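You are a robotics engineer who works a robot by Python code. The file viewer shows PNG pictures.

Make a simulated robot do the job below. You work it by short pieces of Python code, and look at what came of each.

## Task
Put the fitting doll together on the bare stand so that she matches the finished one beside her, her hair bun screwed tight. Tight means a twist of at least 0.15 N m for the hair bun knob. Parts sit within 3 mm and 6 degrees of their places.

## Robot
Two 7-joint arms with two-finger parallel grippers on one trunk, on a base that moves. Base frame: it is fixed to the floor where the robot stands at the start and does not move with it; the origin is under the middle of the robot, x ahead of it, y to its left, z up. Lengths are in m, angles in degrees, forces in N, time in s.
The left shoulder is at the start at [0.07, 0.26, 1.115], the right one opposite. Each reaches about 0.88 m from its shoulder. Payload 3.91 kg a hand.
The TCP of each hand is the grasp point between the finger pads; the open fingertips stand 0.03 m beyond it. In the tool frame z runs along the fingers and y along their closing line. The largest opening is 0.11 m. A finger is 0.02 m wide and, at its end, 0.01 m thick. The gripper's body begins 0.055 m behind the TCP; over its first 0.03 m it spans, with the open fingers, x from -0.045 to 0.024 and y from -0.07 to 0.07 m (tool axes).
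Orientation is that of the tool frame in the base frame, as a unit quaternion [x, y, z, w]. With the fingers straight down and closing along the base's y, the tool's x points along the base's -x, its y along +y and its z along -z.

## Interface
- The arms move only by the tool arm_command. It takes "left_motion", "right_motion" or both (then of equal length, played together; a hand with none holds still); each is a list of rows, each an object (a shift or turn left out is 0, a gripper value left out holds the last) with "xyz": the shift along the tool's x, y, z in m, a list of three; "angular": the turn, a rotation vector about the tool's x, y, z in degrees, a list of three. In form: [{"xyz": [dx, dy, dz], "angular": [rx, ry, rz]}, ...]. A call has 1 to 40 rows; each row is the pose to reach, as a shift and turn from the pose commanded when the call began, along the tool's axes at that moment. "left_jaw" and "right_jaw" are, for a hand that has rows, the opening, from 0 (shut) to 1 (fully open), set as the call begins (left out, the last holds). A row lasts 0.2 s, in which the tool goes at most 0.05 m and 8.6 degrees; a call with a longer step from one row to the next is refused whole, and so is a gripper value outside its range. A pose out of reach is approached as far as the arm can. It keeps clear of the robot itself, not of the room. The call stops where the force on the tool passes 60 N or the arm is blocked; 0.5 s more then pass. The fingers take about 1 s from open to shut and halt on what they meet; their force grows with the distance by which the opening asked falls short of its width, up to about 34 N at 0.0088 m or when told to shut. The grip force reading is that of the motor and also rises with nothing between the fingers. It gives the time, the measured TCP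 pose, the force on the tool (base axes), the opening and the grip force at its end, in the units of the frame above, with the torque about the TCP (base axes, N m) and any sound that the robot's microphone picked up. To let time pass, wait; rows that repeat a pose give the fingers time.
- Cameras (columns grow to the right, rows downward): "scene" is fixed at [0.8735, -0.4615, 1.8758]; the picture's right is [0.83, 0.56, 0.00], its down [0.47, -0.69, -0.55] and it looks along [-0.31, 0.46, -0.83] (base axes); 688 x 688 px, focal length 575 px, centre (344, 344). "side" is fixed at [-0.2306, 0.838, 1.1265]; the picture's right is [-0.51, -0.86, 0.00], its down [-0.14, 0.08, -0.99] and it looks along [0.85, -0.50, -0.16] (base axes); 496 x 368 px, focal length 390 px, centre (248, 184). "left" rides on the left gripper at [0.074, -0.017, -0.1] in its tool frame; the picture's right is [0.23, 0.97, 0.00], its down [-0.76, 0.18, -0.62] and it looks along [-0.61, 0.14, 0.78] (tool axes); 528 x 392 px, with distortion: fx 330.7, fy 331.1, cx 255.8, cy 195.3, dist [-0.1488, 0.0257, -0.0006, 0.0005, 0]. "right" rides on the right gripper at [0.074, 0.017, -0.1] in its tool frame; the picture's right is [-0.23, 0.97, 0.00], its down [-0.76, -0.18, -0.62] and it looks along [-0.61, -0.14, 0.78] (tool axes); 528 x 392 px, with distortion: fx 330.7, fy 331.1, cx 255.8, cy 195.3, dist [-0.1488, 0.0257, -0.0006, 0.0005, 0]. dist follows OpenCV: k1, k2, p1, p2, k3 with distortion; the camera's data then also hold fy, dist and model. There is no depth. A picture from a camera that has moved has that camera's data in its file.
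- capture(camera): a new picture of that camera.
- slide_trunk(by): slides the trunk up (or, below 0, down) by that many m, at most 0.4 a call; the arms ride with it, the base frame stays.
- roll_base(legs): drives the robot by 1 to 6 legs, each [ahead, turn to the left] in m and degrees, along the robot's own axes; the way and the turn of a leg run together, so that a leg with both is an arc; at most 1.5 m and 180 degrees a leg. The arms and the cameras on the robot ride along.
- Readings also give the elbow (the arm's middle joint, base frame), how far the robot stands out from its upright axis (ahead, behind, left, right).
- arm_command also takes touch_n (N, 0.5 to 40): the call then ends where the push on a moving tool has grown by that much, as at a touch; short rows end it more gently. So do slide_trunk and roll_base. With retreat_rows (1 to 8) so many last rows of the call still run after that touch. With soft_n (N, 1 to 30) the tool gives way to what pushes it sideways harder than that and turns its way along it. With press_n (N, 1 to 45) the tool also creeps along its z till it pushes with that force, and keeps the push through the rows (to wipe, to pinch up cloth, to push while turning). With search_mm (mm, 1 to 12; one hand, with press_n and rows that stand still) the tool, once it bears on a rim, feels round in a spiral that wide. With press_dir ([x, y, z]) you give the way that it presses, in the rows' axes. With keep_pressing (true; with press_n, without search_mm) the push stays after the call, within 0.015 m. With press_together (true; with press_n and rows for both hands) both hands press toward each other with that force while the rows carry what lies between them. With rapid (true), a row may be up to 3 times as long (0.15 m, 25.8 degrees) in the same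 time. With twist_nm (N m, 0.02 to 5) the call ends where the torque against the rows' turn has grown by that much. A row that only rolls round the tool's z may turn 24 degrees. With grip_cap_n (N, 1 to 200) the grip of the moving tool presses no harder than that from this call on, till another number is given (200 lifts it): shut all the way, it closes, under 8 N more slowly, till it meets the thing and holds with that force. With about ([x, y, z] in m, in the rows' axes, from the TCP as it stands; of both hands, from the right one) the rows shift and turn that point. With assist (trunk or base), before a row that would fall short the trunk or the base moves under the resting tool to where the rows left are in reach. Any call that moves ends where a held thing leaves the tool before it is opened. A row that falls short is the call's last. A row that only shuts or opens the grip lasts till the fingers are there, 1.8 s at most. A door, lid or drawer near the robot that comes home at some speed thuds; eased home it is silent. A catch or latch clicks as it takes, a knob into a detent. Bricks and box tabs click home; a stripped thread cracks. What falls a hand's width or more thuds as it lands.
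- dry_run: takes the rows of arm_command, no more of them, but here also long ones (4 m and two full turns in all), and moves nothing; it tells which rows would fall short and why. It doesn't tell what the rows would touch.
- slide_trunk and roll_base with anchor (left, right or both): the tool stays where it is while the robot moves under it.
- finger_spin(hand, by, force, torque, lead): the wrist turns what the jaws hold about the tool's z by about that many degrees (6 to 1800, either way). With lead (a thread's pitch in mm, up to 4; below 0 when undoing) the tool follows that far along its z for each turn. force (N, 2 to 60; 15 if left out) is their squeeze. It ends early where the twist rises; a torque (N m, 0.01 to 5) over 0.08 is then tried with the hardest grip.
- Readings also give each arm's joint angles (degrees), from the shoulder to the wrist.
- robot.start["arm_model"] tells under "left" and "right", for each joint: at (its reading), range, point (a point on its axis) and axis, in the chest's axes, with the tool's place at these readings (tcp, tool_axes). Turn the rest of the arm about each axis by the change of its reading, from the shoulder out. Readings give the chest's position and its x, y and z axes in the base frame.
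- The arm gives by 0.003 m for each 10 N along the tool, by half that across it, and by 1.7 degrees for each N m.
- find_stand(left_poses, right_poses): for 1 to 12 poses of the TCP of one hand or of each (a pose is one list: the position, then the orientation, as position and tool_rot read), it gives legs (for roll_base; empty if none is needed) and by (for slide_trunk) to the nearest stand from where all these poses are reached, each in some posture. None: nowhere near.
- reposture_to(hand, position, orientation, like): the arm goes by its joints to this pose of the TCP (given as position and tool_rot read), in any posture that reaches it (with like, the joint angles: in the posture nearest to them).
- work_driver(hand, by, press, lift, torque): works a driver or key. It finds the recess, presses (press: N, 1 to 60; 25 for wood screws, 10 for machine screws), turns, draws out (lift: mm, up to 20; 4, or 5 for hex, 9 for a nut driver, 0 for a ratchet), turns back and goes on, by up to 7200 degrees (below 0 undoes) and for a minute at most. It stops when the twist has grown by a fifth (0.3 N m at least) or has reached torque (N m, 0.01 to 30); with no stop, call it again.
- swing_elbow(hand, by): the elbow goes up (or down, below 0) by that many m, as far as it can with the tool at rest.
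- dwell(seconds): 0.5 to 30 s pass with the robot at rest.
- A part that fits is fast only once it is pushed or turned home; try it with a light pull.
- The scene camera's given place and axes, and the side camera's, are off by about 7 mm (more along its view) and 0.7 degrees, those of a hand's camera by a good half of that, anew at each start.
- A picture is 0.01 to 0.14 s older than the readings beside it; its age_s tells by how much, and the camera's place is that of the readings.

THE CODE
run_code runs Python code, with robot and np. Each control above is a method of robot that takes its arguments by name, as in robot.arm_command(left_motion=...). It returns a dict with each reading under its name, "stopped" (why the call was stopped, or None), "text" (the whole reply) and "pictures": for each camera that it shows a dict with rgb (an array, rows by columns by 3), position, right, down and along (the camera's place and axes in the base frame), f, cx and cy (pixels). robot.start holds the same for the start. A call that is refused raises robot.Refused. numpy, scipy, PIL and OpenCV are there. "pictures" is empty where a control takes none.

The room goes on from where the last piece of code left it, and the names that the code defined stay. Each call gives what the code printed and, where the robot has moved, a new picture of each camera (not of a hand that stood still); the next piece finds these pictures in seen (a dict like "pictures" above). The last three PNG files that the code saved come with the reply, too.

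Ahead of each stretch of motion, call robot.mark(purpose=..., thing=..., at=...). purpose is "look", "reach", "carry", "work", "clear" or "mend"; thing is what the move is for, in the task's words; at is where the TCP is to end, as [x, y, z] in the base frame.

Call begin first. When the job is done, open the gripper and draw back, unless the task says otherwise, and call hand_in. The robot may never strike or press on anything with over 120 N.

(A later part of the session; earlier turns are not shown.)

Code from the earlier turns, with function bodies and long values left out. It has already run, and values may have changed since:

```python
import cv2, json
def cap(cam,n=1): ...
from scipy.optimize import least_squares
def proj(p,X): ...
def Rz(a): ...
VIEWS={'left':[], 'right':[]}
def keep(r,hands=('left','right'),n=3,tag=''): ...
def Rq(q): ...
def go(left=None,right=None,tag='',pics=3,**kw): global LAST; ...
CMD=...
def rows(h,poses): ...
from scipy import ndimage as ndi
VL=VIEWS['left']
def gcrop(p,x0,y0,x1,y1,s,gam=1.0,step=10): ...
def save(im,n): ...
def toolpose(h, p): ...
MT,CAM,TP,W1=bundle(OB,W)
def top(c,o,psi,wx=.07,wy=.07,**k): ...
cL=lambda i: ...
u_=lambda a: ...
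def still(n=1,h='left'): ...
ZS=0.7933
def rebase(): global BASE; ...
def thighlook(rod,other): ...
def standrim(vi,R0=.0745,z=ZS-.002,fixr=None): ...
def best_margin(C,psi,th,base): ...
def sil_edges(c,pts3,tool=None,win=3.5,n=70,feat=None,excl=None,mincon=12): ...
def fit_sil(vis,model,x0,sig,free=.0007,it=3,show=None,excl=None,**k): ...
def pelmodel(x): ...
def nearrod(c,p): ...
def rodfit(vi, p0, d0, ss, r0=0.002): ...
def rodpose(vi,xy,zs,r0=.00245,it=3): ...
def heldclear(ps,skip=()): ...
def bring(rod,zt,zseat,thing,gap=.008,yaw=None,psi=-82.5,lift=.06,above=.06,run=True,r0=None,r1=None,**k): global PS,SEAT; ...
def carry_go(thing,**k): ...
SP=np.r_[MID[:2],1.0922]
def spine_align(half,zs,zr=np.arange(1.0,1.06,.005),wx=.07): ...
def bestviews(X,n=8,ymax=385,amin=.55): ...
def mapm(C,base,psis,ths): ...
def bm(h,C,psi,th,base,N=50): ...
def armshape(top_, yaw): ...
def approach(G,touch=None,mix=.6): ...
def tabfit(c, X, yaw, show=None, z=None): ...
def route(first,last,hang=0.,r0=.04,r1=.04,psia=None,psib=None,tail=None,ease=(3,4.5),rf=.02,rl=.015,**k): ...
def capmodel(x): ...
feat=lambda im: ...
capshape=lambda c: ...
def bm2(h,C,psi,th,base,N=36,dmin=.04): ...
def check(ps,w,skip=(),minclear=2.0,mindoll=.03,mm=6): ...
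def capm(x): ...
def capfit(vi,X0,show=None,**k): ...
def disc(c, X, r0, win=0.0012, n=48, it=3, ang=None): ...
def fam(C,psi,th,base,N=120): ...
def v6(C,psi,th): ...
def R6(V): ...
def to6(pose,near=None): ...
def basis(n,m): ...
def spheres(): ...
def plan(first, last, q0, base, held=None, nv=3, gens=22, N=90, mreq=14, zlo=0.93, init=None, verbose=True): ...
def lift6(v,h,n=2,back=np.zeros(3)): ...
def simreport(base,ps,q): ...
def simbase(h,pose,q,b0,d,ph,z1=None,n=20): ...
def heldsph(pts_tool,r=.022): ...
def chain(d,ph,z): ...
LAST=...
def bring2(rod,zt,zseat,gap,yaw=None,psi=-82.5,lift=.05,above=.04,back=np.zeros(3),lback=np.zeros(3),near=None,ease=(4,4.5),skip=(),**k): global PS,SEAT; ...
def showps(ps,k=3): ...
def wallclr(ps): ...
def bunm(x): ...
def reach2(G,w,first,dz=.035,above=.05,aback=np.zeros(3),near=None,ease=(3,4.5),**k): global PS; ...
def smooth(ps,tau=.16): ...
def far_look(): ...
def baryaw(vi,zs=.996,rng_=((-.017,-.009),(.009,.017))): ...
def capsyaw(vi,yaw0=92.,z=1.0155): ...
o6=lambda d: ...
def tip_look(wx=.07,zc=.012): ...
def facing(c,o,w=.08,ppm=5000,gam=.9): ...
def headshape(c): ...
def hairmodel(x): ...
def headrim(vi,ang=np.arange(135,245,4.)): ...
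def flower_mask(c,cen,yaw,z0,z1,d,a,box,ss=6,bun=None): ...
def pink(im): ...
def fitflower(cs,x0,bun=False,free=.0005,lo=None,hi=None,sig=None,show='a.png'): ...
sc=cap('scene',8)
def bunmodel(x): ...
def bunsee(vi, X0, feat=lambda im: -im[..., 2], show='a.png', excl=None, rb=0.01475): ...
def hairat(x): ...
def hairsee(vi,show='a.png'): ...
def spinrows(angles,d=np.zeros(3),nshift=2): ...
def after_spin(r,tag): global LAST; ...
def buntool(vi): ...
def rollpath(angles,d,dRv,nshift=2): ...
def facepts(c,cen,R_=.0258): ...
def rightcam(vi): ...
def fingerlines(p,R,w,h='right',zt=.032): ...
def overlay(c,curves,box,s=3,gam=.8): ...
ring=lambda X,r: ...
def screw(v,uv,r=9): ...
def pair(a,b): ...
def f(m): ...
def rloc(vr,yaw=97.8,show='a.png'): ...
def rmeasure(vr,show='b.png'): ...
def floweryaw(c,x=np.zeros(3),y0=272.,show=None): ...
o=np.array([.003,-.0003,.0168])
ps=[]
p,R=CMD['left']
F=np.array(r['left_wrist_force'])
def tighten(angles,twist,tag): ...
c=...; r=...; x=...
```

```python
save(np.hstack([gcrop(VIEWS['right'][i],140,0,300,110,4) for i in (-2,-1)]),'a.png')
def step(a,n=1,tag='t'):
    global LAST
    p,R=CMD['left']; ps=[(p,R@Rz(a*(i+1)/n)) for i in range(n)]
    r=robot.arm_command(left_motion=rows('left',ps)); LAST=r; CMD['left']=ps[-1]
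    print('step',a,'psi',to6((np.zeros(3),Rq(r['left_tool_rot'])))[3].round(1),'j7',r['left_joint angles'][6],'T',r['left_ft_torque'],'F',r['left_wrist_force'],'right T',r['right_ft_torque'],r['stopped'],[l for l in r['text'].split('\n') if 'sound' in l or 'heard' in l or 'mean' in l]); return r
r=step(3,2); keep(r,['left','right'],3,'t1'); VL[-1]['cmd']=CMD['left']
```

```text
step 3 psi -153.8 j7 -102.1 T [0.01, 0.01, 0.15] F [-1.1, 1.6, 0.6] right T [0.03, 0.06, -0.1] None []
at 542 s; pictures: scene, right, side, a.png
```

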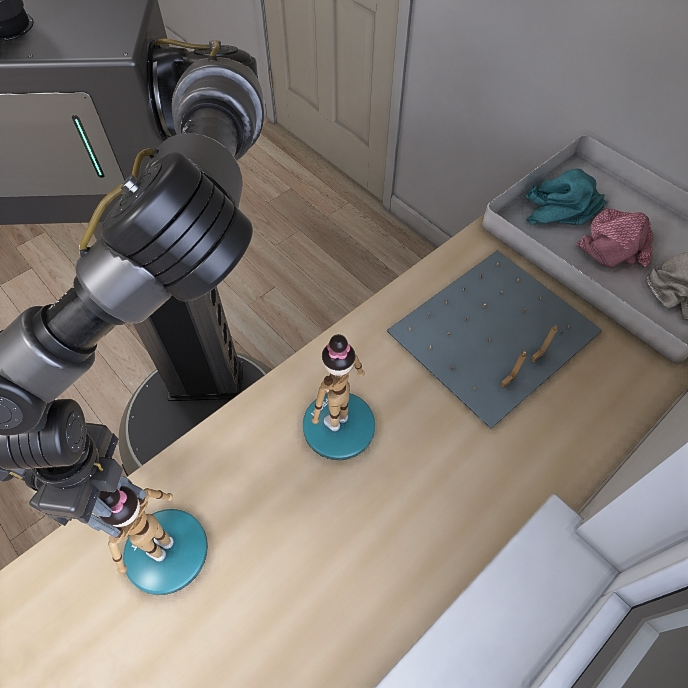

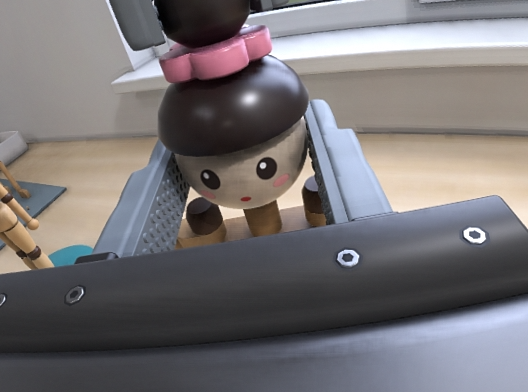

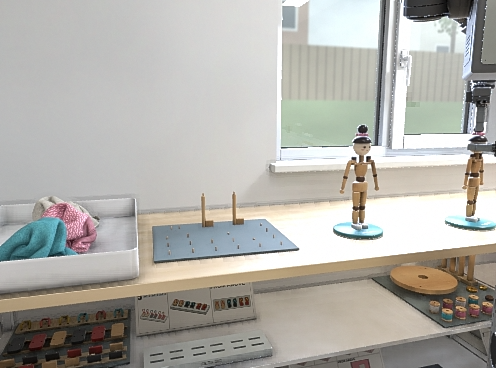

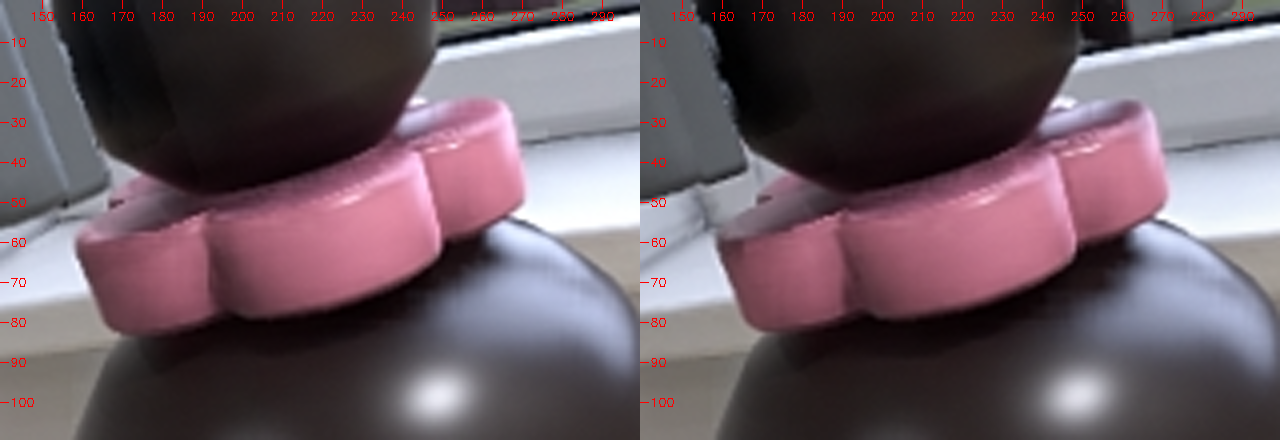

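```python
def twist(n=5):
    A=[];B=[]
    for _ in range(n):
        r=robot.dwell(seconds=.5); 
        for h,L in (('left',A),('right',B)):
            F=np.array(r.get(h+'_mean force',r[h+'_wrist_force'])); arm=np.array(r[h+'_position'])-SP; arm[2]=0
            if h=='left': arm*=0
            L.append(r[h+'_ft_torque'][2]+np.cross(arm,F)[2])
    print('left',np.round(A,2),np.mean(A).round(3),'right',np.round(B,2),np.mean(B).round(3),r.get('left_mean force'),r.get('right_mean force')); return np.mean(A),np.mean(B)
twist(5)
def standview(n=6):
    s=cap('scene',n); c=dict(CAM['scene',0]); c['rgbf']=s['rgbf']; return c
cS=standview(); cS0=dict(CAM['scene',0]); cS0['rgbf']=sc['rgbf']
save(np.hstack([top(c_,np.r_[SP[:2],ZS],90,.17,.17,ppm=3200,grid=None) for c_ in (cS0,cS)]),'a.png')
```

```text
left [0.04 0.05 0.07 0.01 0.05] 0.044 right [-0.01  0.01 -0.01  0.01 -0.02] -0.004 [-0.79, 1.46, 0.55] [1.24, -0.96, -0.1]
at 545 s; pictures: scene, side, a.png
```

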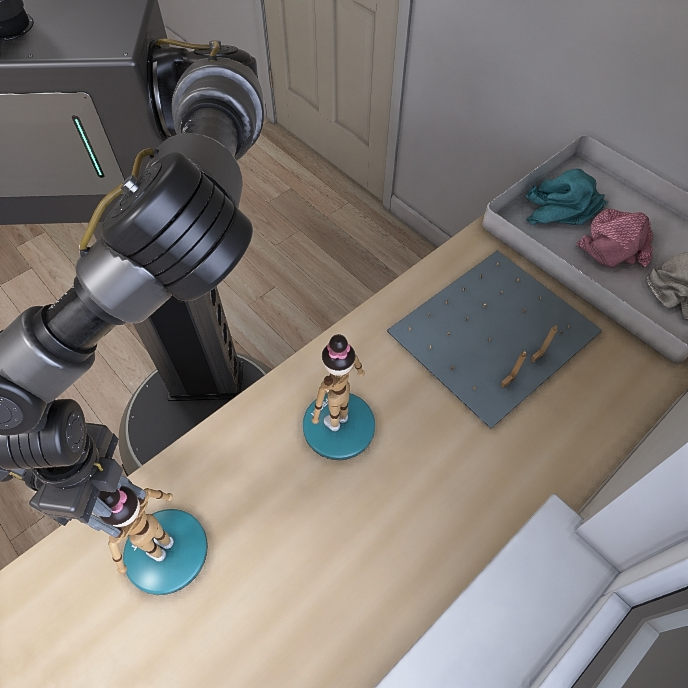

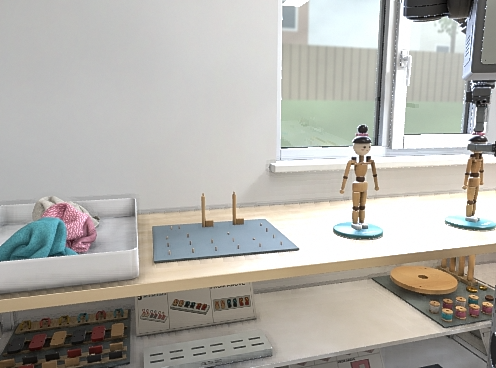

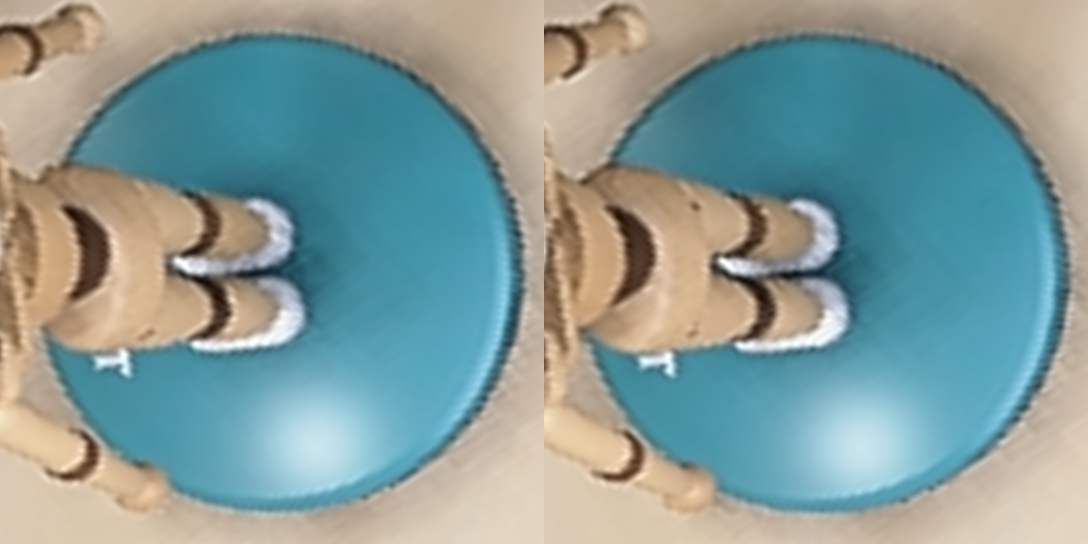

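```python
hist=[]
for k in range(4):
    r=step(8,2); hist.append((r['left_ft_torque'][2],r['right_ft_torque'][2]))
    if r['stopped'] or r['left_ft_torque'][2]>.23: break
keep(r,['left','right'],3,'t2'); VL[-1]['cmd']=CMD['left']
c,x,fa=rmeasure(-1,show=None); cS=standview()
save(np.hstack([top(c_,np.r_[SP[:2],ZS],90,.17,.17,ppm=3200,grid=None) for c_ in (cS0,cS)]),'b.png')
save(np.hstack([gcrop(VIEWS['right'][i],140,0,300,110,4) for i in (-2,-1)]),'a.png')
```

```text
step 8 psi -162.1 j7 -110.3 T [-0.03, 0.04, 0.05] F [-1.4, 1.9, 0.7] right T [0.01, 0.02, -0.02] None []
step 8 psi -169.9 j7 -117.8 T [-0.01, 0.05, 0.1] F [-1.9, 0.9, 0.6] right T [0.02, 0.06, -0.05] None []
step 8 psi -177.9 j7 -126.4 T [0.09, 0.05, 0.04] F [-0.5, 1.5, -0.2] right T [0.04, 0.0, -0.04] None []
step 8 psi 174.3 j7 -133.8 T [0.07, 0.0, 0.1] F [0.3, 2.7, 0.1] right T [0.06, 0.03, -0.06] None []
doll - model [1.44 0.84 0.39] 60 0.48 head centre in tool [ 3.28 -0.2  16.34]
mouth az 187.67 eyes [164.66 209.91] 187.28 caps heading 97.76 span 54.3
at 548 s; pictures: scene, left, side, b.png, a.png
```

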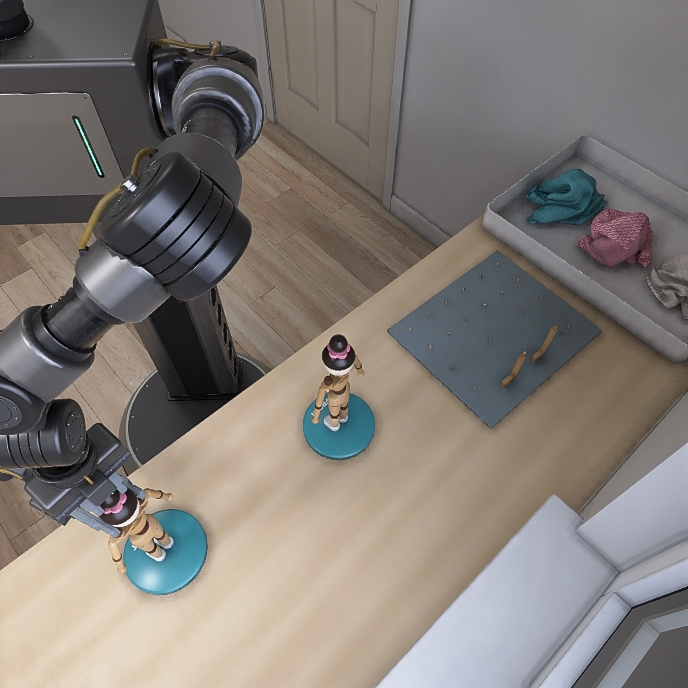

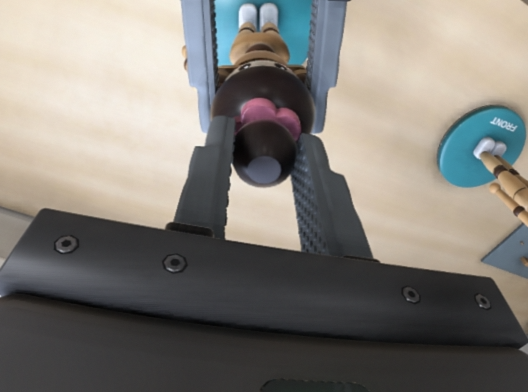

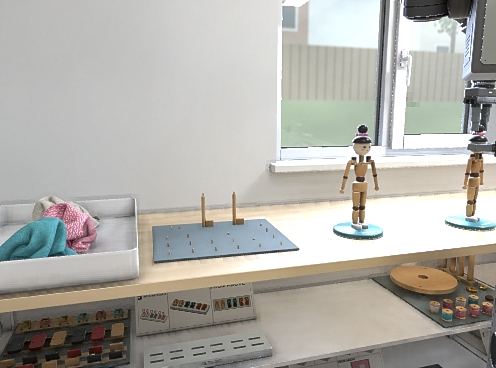

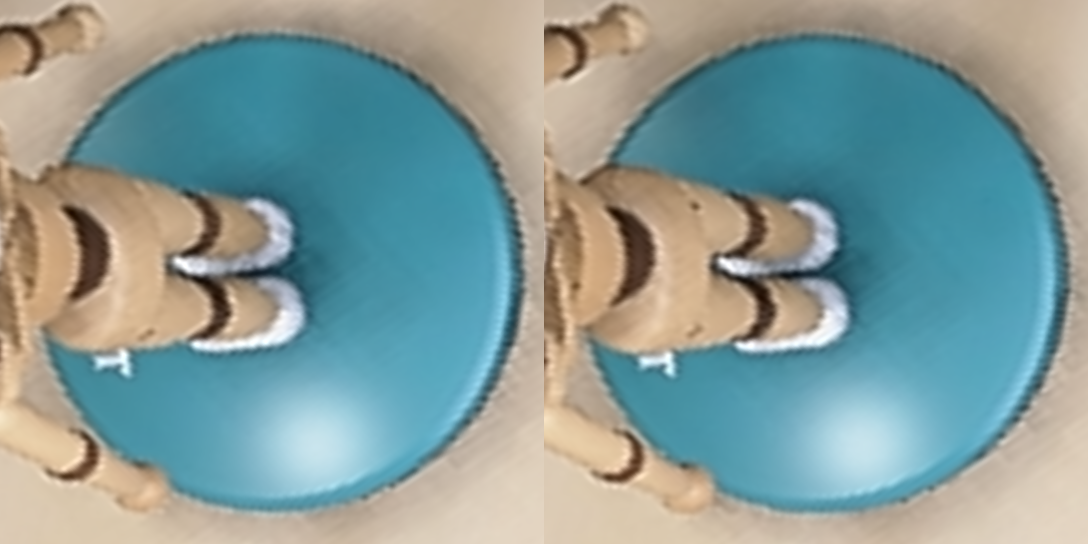

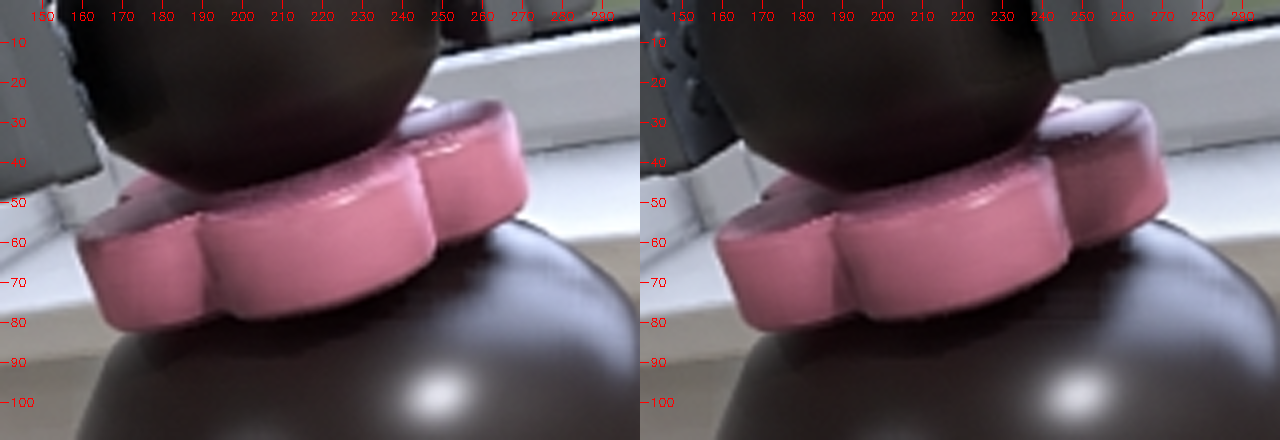

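```python
print('flower',floweryaw(cL(len(VL)-1),y0=273.,show='c.png'))
r=tighten(np.cumsum([4,7,8,8,6]),.19,'tight2'); c,x,fa=rmeasure(-1,show=None); cS=standview()
save(np.hstack([top(c_,np.r_[SP[:2],ZS],90,.17,.17,ppm=3200,grid=None) for c_ in (cS0,cS)]),'b.png')
save(np.hstack([gcrop(VIEWS['right'][i],140,0,300,110,4) for i in (-2,-1)]),'a.png')
```

```text
[  0.4706  -0.4282 272.2394   1.0746   1.0812   0.0097   0.0087   1.1054   0.0179] offs [-0.2  0. ] cost 1094.6
flower 272.2393739953803
t 549.6 stopped None
left pos [0.4703, -0.4293, 1.1191] -cmd mm [-0.7 -0.5 -2.5] rot err [ 0.51 -0.22  0.86] F [-0.1, 4.9, 0.5] T [0.08, 0.02, 0.12] grip 0.0287 19.6 j [112.1, 2.6, -132.5, 93.6, -47.8, 19.9, -164.7]
  >> left joints allow a turn about the tool's z of: [10.0, -350.0]
turned 32.9 right F [0.9, -4.0, 0.3] T [0.14, 0.01, -0.15] []
doll - model [ 2.27 -0.88  0.96] 60 0.56 head centre in tool [ 3.27 -0.13 16.36]
mouth az 187.26 eyes [164.31 209.59] 186.95 caps heading 97.25 span 54.6
at 550 s; pictures: scene, right, left, side, c.png, b.png, a.png
```

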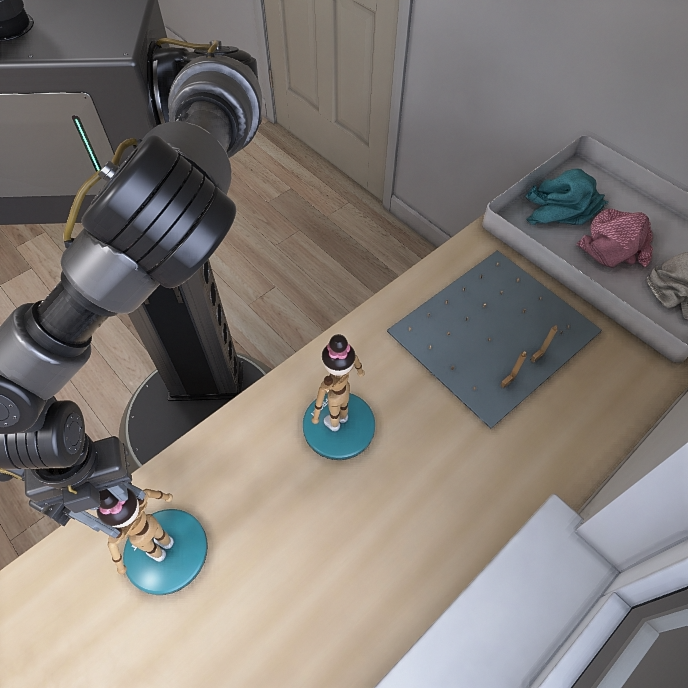

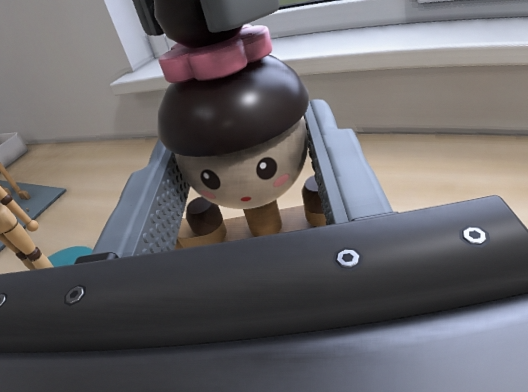

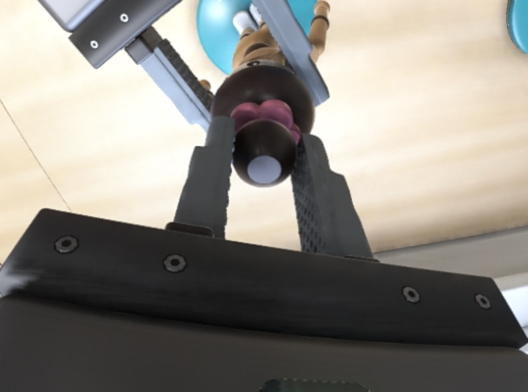

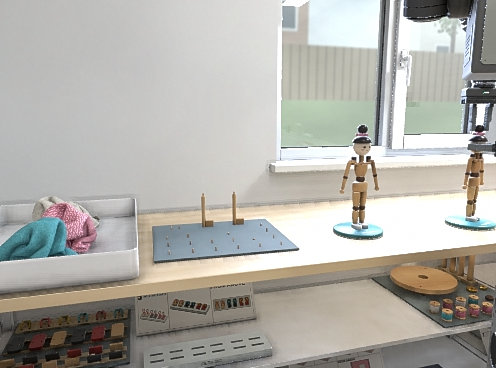

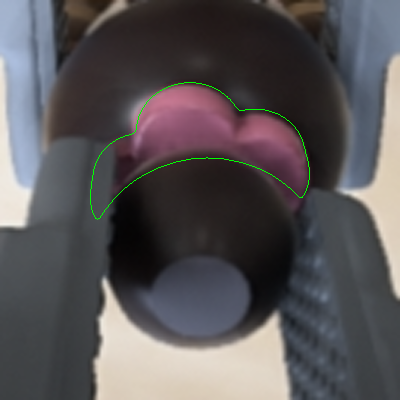

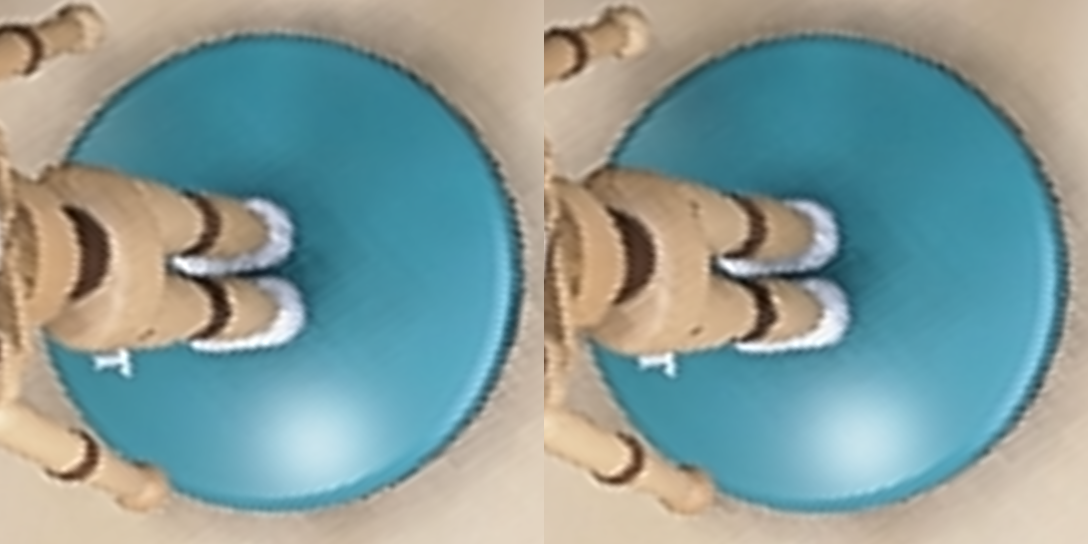

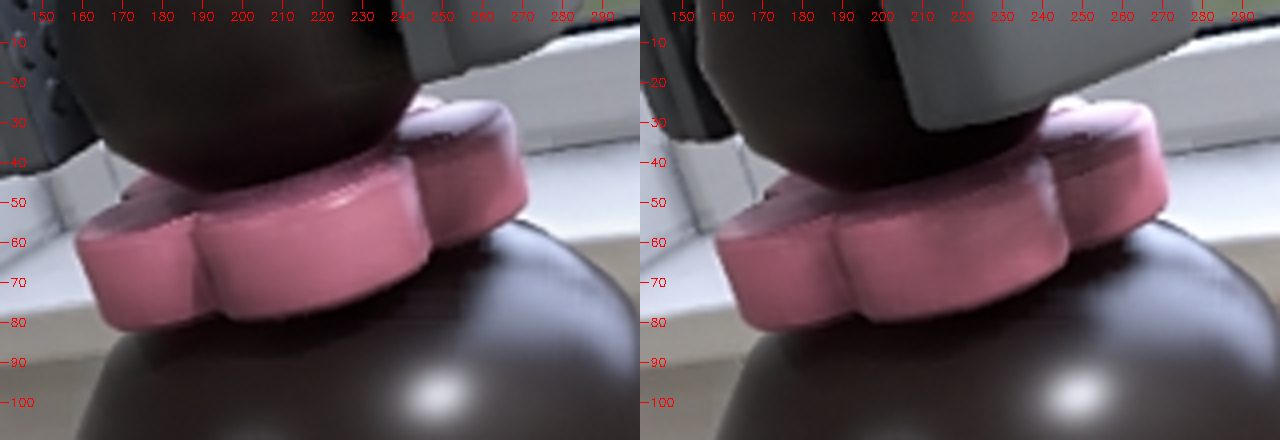

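```python
p,R=CMD['left']; psi_now=to6((np.zeros(3),Rq(LAST['left_tool_rot'])))[3]; tot=(37.5-psi_now)%360; print(psi_now,tot)
N=17; v=np.minimum(1,np.minimum((np.arange(N-2)+.6)/3,(N-2-np.arange(N-2)-.4)/3)); ang=np.r_[0,0,-np.cumsum(v)/v.sum()*tot]
robot.mark(purpose='mend',thing='flower',at=[float(x) for x in p-[0,0,.011]])
r=go([(p,R@Rz(a)) for a in ang],tag='back2',left_jaw=.046/.11,pics=4); keep(r,['right'],3,'back2')
buntool(len(VL)-1); hairsee(len(VL)-1,show=None); print('psi',to6(toolpose('left',VL[-1]))[3:]); fy=floweryaw(cL(len(VL)-1),y0=272.,show='c.png'); c,x,fa=rmeasure(-1,show=None)
```

```text
141.35503524188803 256.144964758112
t 554.5 stopped None
left pos [0.4701, -0.4296, 1.1192] -cmd mm [-0.9 -0.8 -2.4] rot err [-0.14 -0.14  0.2 ] F [0.1, 0.2, 0.1] T [0.01, 0.02, -0.01] grip 0.0457 0.1 j [102.1, 8.6, -113.6, 90.7, -68.1, 11.5, 82.9]
  >> left joints allow a turn about the tool's z of: [270.0, -90.0]
161 bun top in tool [ 1.25 -0.1  11.8 ] r 6.99 0.03 48
fit [ 0.471  -0.4285 -0.    ] +- [0.0001 0.0001 0.0001] offs [ 0. -0.] n [40] med 0.65
hair-SP [ 0.61 -0.3 ] bun bottom - hair (side, back) [-1.41 -1.07] tool axis - hair [-1.09 -0.91]
psi [36.9026  0.0635 -0.1077]
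[  0.4706  -0.4287 269.7572   1.0737   1.0827   0.0108   0.0086   1.0955   0.0155] offs [ 0.  -0.1] cost 412.6
doll - model [ 2.5   1.58 -0.29] 60 0.59 head centre in tool [ 3.3  -0.23 16.46]
mouth az 187.75 eyes [164.76 210.08] 187.42 caps heading 97.81 span 54.0
at 554 s; pictures: scene, right, left, side, c.png
```

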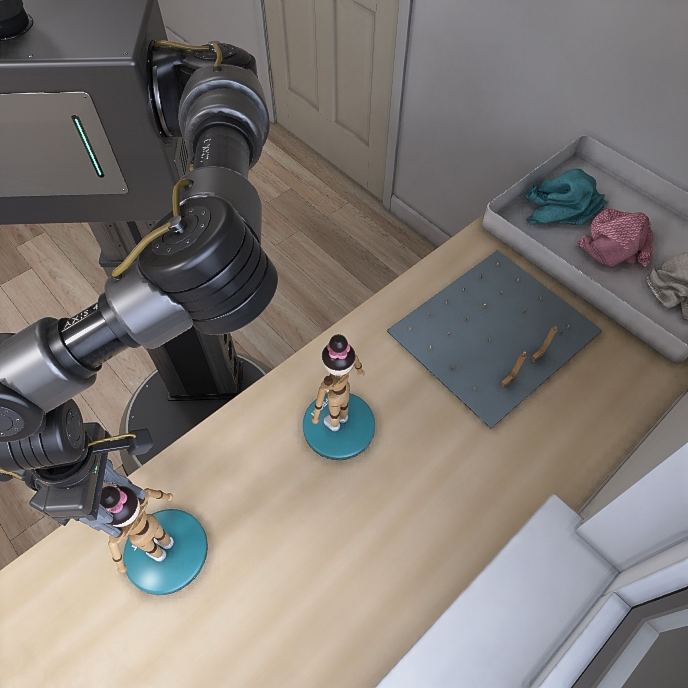

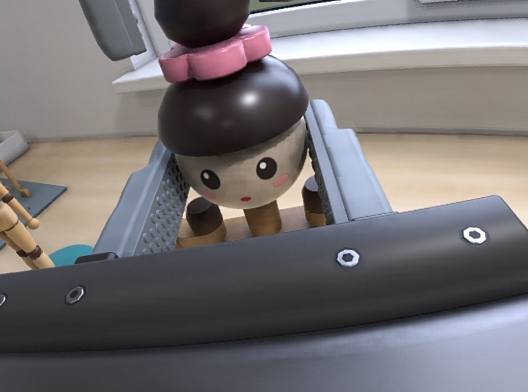

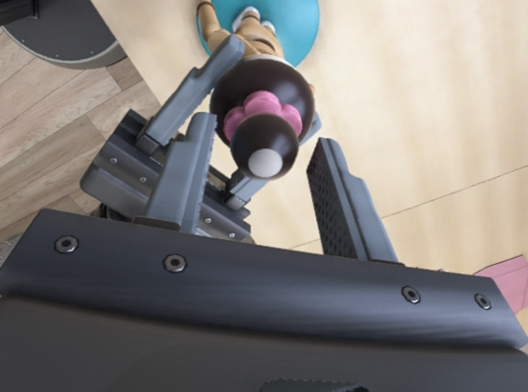

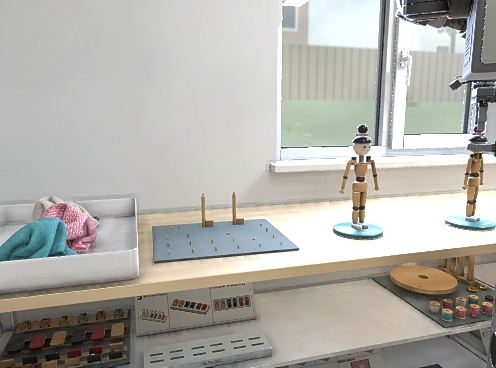

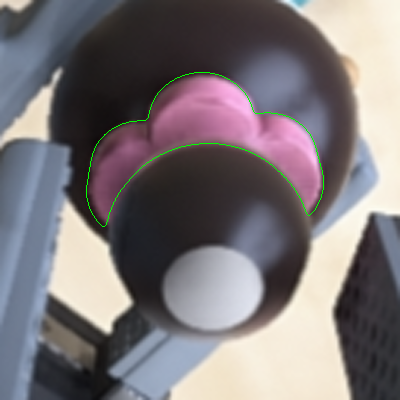

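```python
p,R=CMD['left']; d=R@np.array([.0013,-.0005,0])
ps=[(p+d*min(1,(i+1)/2)-[0,0,z],R) for i,z in enumerate([.002,.006,.009,.0104])]
r=go(ps,tag='atflower',touch_n=4,pics=3); buntool(len(VL)-1) if False else None; hairsee(len(VL)-1,show=None)
if not r['stopped']:
    r=go(still(),tag='gripfl',left_jaw=0,grip_cap_n=24,pics=2); keep(r,['right'],3,'gripfl'); print(r['right_wrist_force'])
    if .034<r['left_grip_width']<.037 and np.hypot(*r['left_wrist_force'][:2])<7:
        p,R=CMD['left']; r=go([(p,R@Rz(-a)) for a in (3,7,10)],tag='turnfl',pics=3); keep(r,['right'],3,'turnfl'); print(r['right_wrist_force'],r['right_ft_torque'])
        c,x,fa=rmeasure(-1,show=None)
save(np.hstack([gcrop(VIEWS['right'][i],140,0,300,110,4) for i in (-3,-1)]),'a.png')
```

```text
t 555.6 stopped None
left pos [0.4707, -0.429, 1.1082] -cmd mm [-1.  -1.4 -3. ] rot err [-0.14 -0.14  0.09] F [-0.1, 0.3, -0.6] T [-0.03, -0.01, -0.02] grip 0.0457 0.1 j [100.9, 8.5, -114.0, 90.4, -67.5, 10.5, 82.6]
  >> left joints allow a turn about the tool's z of: [270.0, -90.0]
fit [ 0.4713 -0.4288  0.    ] +- [0.0001 0.0001 0.0001] offs [ 0. -0.] n [32] med 0.45
hair-SP [ 0.88 -0.57] bun bottom - hair (side, back) [-0.4  -0.58] tool axis - hair [-0.08 -0.41]
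t 556.6 stopped None
left pos [0.4708, -0.429, 1.1077] -cmd mm [-0.9 -1.4 -3.5] rot err [-0.03 -0.1   0.09] F [-1.3, -0.2, 0.0] T [-0.05, 0.02, 0.01] grip 0.035 22.5 j [100.8, 8.5, -114.0, 90.3, -67.6, 10.5, 82.5]
  >> left joints allow a turn about the tool's z of: [270.0, -90.0]
[1.9, -0.4, 0.8]
t 557.7 stopped None
left pos [0.4711, -0.4286, 1.1079] -cmd mm [-0.6 -1.  -3.3] rot err [0.14 0.09 0.29] F [0.9, 0.1, 0.3] T [-0.03, -0.02, -0.04] grip 0.0343 20.7 j [99.9, 8.9, -112.3, 90.1, -69.3, 9.8, 92.0]
  >> left joints allow a turn about the tool's z of: [280.0, -80.0]
[0.4, 0.0, 0.9] [0.0, 0.03, 0.05]
doll - model [ 2.4   1.52 -0.5 ] 60 0.56 head centre in tool [ 3.27 -0.23 16.47]
mouth az 187.83 eyes [164.82 210.15] 187.49 caps heading 97.79 span 54.1
at 558 s; pictures: scene, right, left, side, a.png
```

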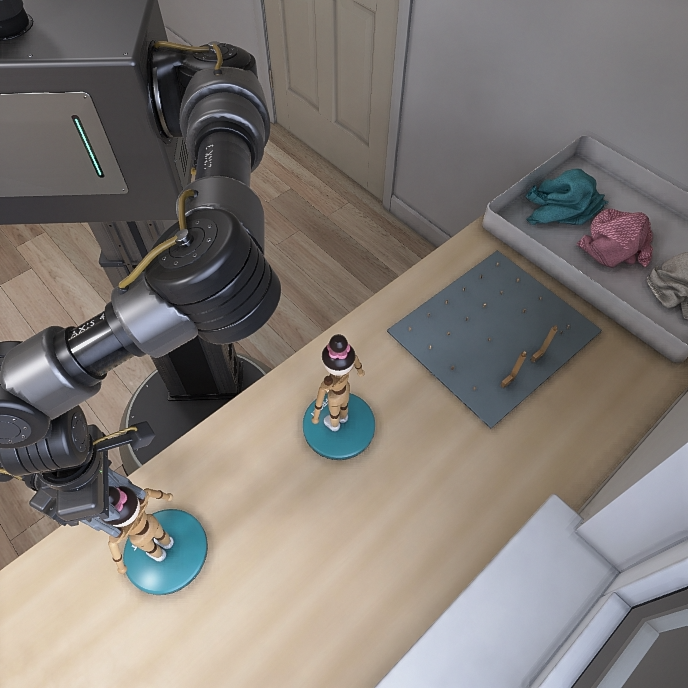

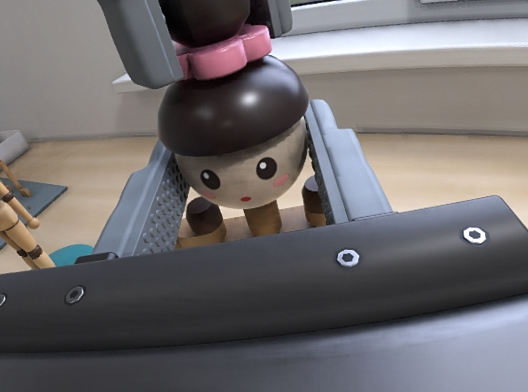

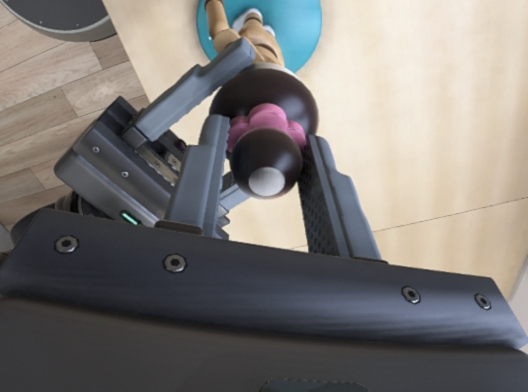

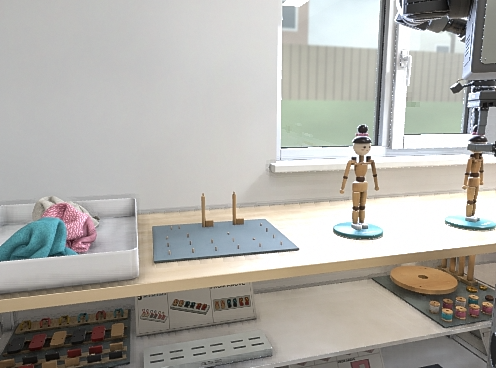

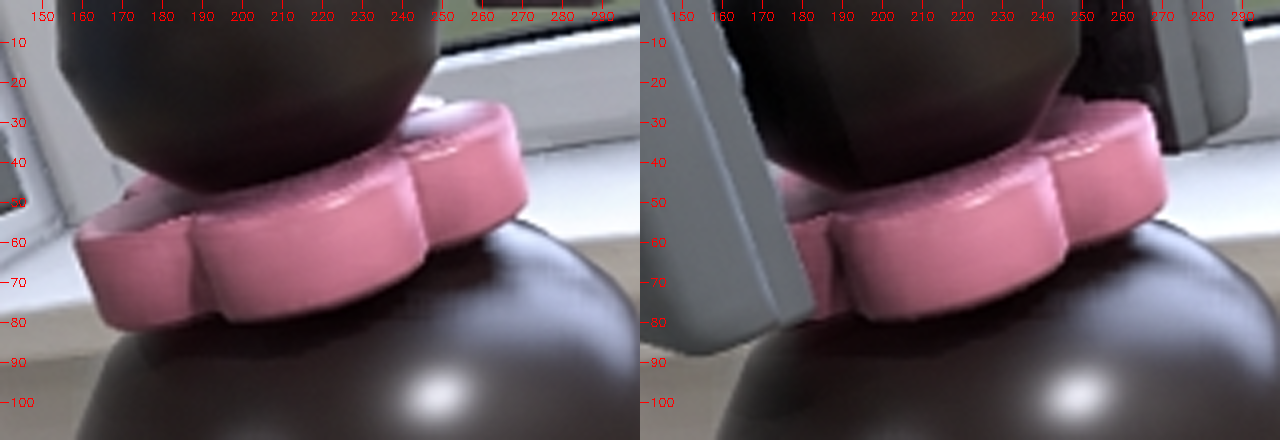

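```python
print([(i,v['tag']) for i,v in enumerate(VIEWS['right'])][-12:]); print([(i,v['tag'],v['grip']) for i,v in enumerate(VL)][-22:])
keep(LAST,['left'],8,'turnfl2'); VL[-1]['cmd']=CMD['left']
print('flower',floweryaw(cL(len(VL)-1),y0=275.,show='c.png'),floweryaw(cL(len(VL)-3),y0=275.,show=None))
def toptex(vi,zt=1.107):
    c=cL(vi); p,R=toolpose('left',VL[vi]); X0=np.r_[SP[:2],zt]; best=None
    for dx in (-.0015,0,.0015):
        for dy in (-.0015,0,.0015):
            try: X,r_,e_,n_=disc(c,X0+[dx,dy,0],.007,win=.001,it=3,n=36)
            except Exception: continue
            s_=e_+abs(r_-.007)*300+(36-n_)*.01
            if best is None or s_<best[0]: best=(s_,X)
    X=best[1]; n=200; a,b=np.meshgrid((np.arange(n)-n/2)/n*.016,-(np.arange(n)-n/2)/n*.016); uv=proj(c,X+np.c_[a.ravel(),b.ravel(),np.zeros(n*n)])
    g=ndi.map_coordinates(c['rgbf'].mean(-1),[uv[:,1],uv[:,0]],order=3).reshape(n,n); m=np.hypot(a,b)<.006
    A=np.c_[np.ones(m.sum()),a[m],b[m],a[m]**2,a[m]*b[m],b[m]**2]; g2=np.zeros_like(g); g2[m]=g[m]-A@np.linalg.lstsq(A,g[m],rcond=None)[0]
    im=np.clip(128+g2/g2[m].std()*45,0,255).astype(np.uint8); im=np.repeat(im[...,None],3,2).copy(); cv2.putText(im,'%d %.0f'%(vi,to6((p,R))[3]),(2,14),0,.5,(255,0,0),1); cv2.putText(im,'%.1f'%g2[m].std(),(2,195),0,.5,(255,0,0),1); return im
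ims=[toptex(i) for i in range(146,len(VL))]; ims+=[ims[-1]*0]*(-len(ims)%7)
save(np.vstack([np.hstack(ims[i:i+7]) for i in range(0,len(ims),7)]),'a.png')
```

```text
[(96, 'spin2b'), (97, 'prehold'), (98, 'athead'), (99, 'holdhead2'), (100, 'facefront'), (101, 'tight1'), (102, 't1'), (103, 't2'), (104, 'tight2'), (105, 'back2'), (106, 'gripfl'), (107, 'turnfl')]
[(143, 'gripbun2', 0.0293), (144, 'over', 0.0293), (145, 'alignBun', 0.0293), (146, 'setbun', 0.0293), (147, 'spin1', 0.0294), (148, 'fs1', 0.0451), (149, 'back', 0.0451), (150, 'regrip', 0.0297), (151, 'spin2', 0.029), (152, 'spin2b', 0.029), (153, 'prehold', 0.0423), (154, 'athead', 0.0423), (155, 'holdhead', 0.0423), (156, 'facefront', 0.0423), (157, 'tight1', 0.0287), (158, 't1', 0.0287), (159, 't2', 0.0287), (160, 'tight2', 0.0287), (161, 'back2', 0.0457), (162, 'atflower', 0.0457), (163, 'gripfl', 0.035), (164, 'turnfl', 0.0343)]
[  0.4707  -0.4279 271.4514   1.0704   1.0811   0.0097   0.0085   1.0953   0.0159] offs [ 0.  -0.8] cost 636.4
[  0.4705  -0.4298 269.5394   1.0706   1.0829   0.0099   0.0085   1.0966   0.0162] offs [ 0.5 -0. ] cost 838.3
flower 271.45139211405854 269.53940725922024
at 558 s; pictures: c.png, a.png
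```

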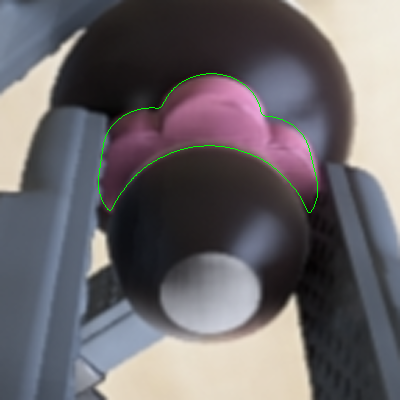

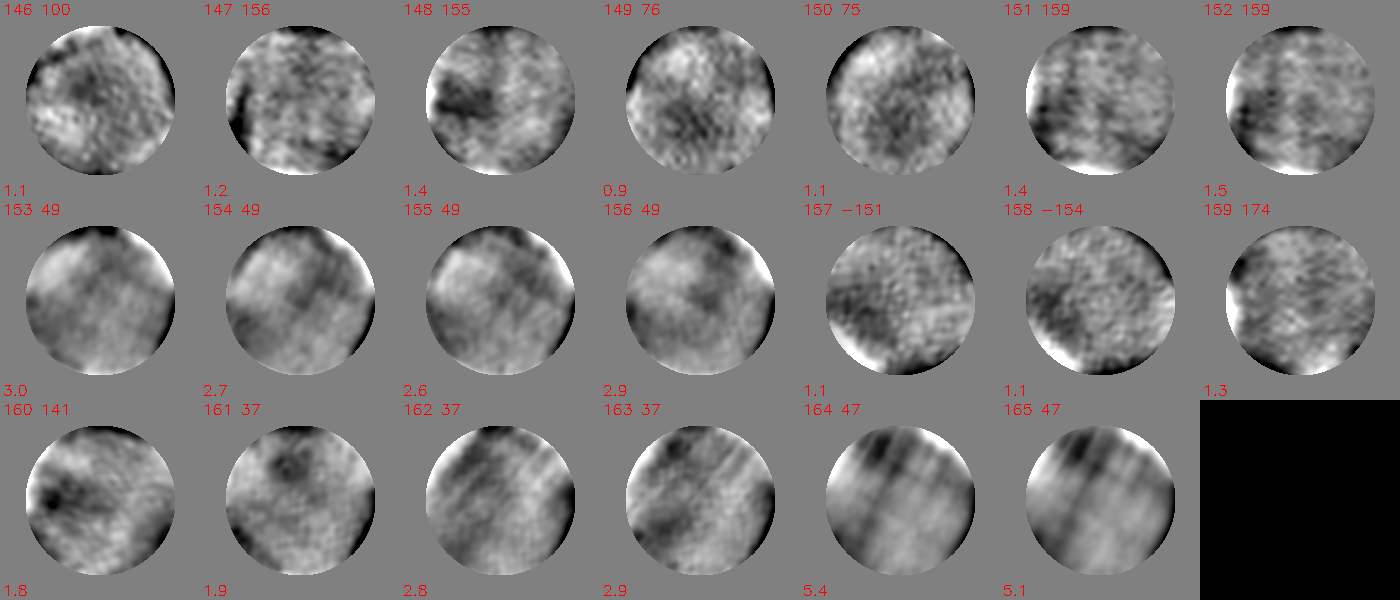

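```python
def reg(i,j,box,mask=None):
    x0,y0,x1,y1=box; f=lambda k:(lambda g:np.hypot(ndi.gaussian_filter(g,.8,order=(0,1)),ndi.gaussian_filter(g,.8,order=(1,0))))(np.log(VIEWS['right'][k]['rgbf'].mean(-1)+25))
    A,B=f(i),f(j); Y,X=np.mgrid[y0:y1,x0:x1]; a=A[Y,X]; a=(a-a.mean())/a.std()
    def res(s):
        b=ndi.map_coordinates(B,[Y+s[1],X+s[0]],order=3); return ((b-b.mean())/b.std()-a).ravel()
    s=least_squares(res,[0.01,0.01],diff_step=None,x_scale=.3,loss='soft_l1'); return s.x.round(2),round(float(np.sqrt(np.mean(s.fun**2))),2)
B_={'bun left kink':(150,4,166,36),'bun right kink':(238,4,254,24),'bun bottom':(176,36,232,50),'flower bottom':(196,68,246,84),'flower right':(258,20,276,58),'flower left':(154,52,172,84),'hair rim':(180,138,290,160),'hair right':(275,55,312,110),'eye':(254,154,280,182),'mouth':(238,192,254,205),'capR':(300,168,318,190),'capL':(186,196,216,214)}
for k,b in B_.items(): print(k,[reg(100,j,b) for j in (101,105)])
save(np.vstack([np.hstack([gcrop(VIEWS['right'][i],140,0,290,90,4,gam=.6) for i in ij]) for ij in ((100,101),(103,105))]),'a.png')
```

```text
bun left kink [(array([ 0.87, -4.  ]), 0.58), (array([-2.55, -2.93]), 0.78)]
bun right kink [(array([-0.61,  2.31]), 0.5), (array([-0.57,  2.5 ]), 0.49)]
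bun bottom [(array([ 1.14, -0.58]), 0.15), (array([ 0.62, -0.36]), 0.17)]
flower bottom [(array([-1.27,  0.15]), 0.13), (array([-3.09,  0.73]), 0.2)]
flower right [(array([0.73, 0.32]), 0.48), (array([0.72, 0.47]), 0.49)]
flower left [(array([ 0.3 , -0.44]), 0.46), (array([-0.23, -0.48]), 0.46)]
hair rim [(array([-0.04, -0.44]), 0.18), (array([-0.06, -0.42]), 0.18)]
hair right [(array([0.3 , 0.59]), 0.45), (array([0.28, 0.68]), 0.51)]
eye [(array([-0.09, -0.38]), 0.12), (array([-0.14, -0.38]), 0.12)]
mouth [(array([-0.1 , -0.22]), 0.08), (array([-0.14, -0.22]), 0.09)]
capR [(array([0.17, 0.12]), 0.24), (array([0.16, 0.08]), 0.23)]
capL [(array([-0.02, -0.64]), 0.24), (array([-0.01, -0.67]), 0.25)]
at 558 s; pictures: a.png
```

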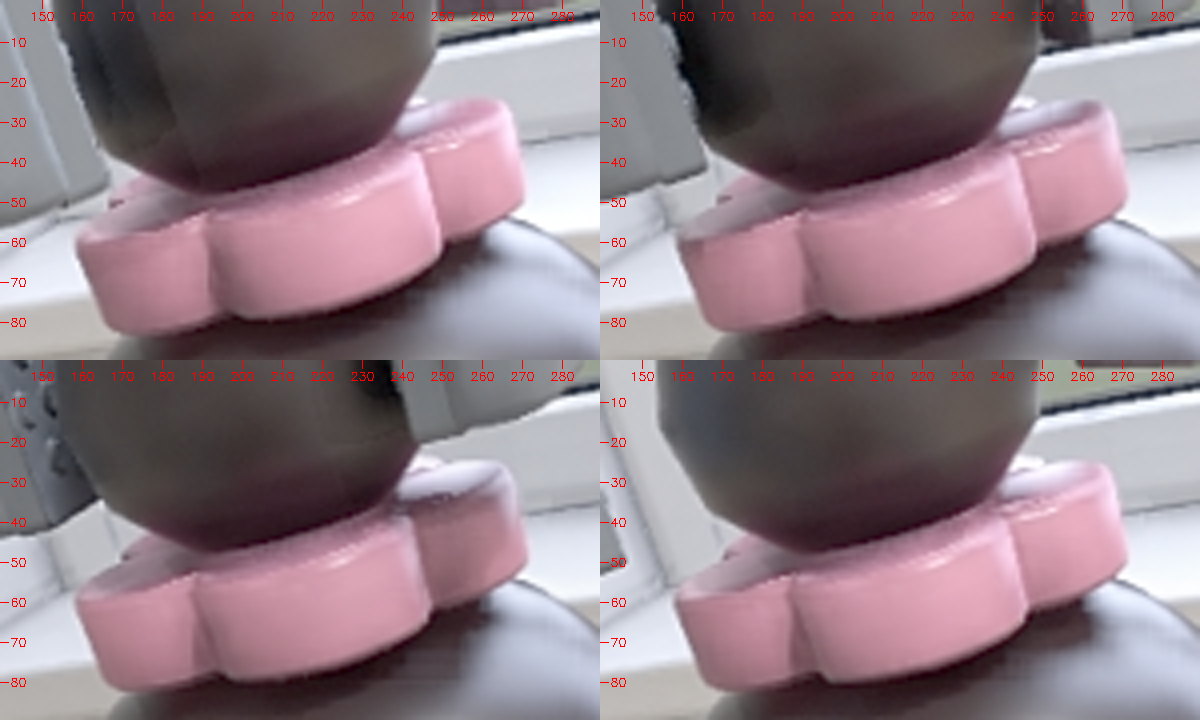

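```python
p,R=CMD['left']; psi0=to6((np.zeros(3),Rq(LAST['left_tool_rot'])))[3]
r=go([(p,R@Rz(-a)) for a in (0,0,1.5,3.5,5.5,7.5,9)],tag='turnfl3',left_jaw=0,grip_cap_n=200,twist_nm=.25,pics=4); keep(r,['right'],4,'turnfl3')
psi=to6((np.zeros(3),Rq(r['left_tool_rot'])))[3]; print('turned',psi-psi0,r['right_wrist_force'],r['right_ft_torque']); 
if r['stopped']: CMD['left']=(p,R@Rz(-(psi-psi0)))
for k in ('flower bottom','flower right','hair rim','eye','capR','capL','bun right kink'): print(k,reg(107,len(VIEWS['right'])-1,B_[k]))
c,x,fa=rmeasure(-1,show=None)
save(np.hstack([gcrop(VIEWS['right'][i],140,0,300,110,4) for i in (107,-1)]),'a.png')
save(np.hstack([gcrop(VL[i],190,60,350,210,4,gam=.7) for i in (163,-1)]),'b.png')
```

```text
t 559.8 stopped stopped in row 7 (left hand): the torque grew by the amount asked; the commanded pose is now the measured one
left pos [0.4709, -0.4288, 1.1082] -cmd mm [0. 0. 0.] rot err [-0.02 -0.12 -0.46] F [1.2, -0.5, 1.2] T [0.01, 0.01, 0.12] grip 0.0333 30.8 j [99.1, 9.2, -110.9, 89.8, -70.6, 9.1, 99.8]
  >> left joints allow a turn about the tool's z of: [280.0, -70.0] | stopped in row 7 (left hand): the torque grew by the amount asked; the commanded pose is now the measured one
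turned 8.25673861587709 [0.9, -0.7, 0.4] [0.02, 0.01, -0.02]
flower bottom (array([ 0.15, -0.  ]), 0.14)
flower right (array([-0.26, -0.2 ]), 0.55)
hair rim (array([0.01, 0.01]), 0.06)
eye (array([0.03, 0.01]), 0.02)
capR (array([0.02, 0.05]), 0.04)
capL (array([ 0.02, -0.03]), 0.05)
bun right kink (array([0.04, 0.03]), 0.25)
doll - model [ 1.46  1.14 -0.53] 60 0.71 head centre in tool [ 3.23 -0.31 16.61]
mouth az 188.31 eyes [165.25 210.62] 187.93 caps heading 98.2 span 54.2
at 560 s; pictures: scene, right, left, side, a.png, b.png
```

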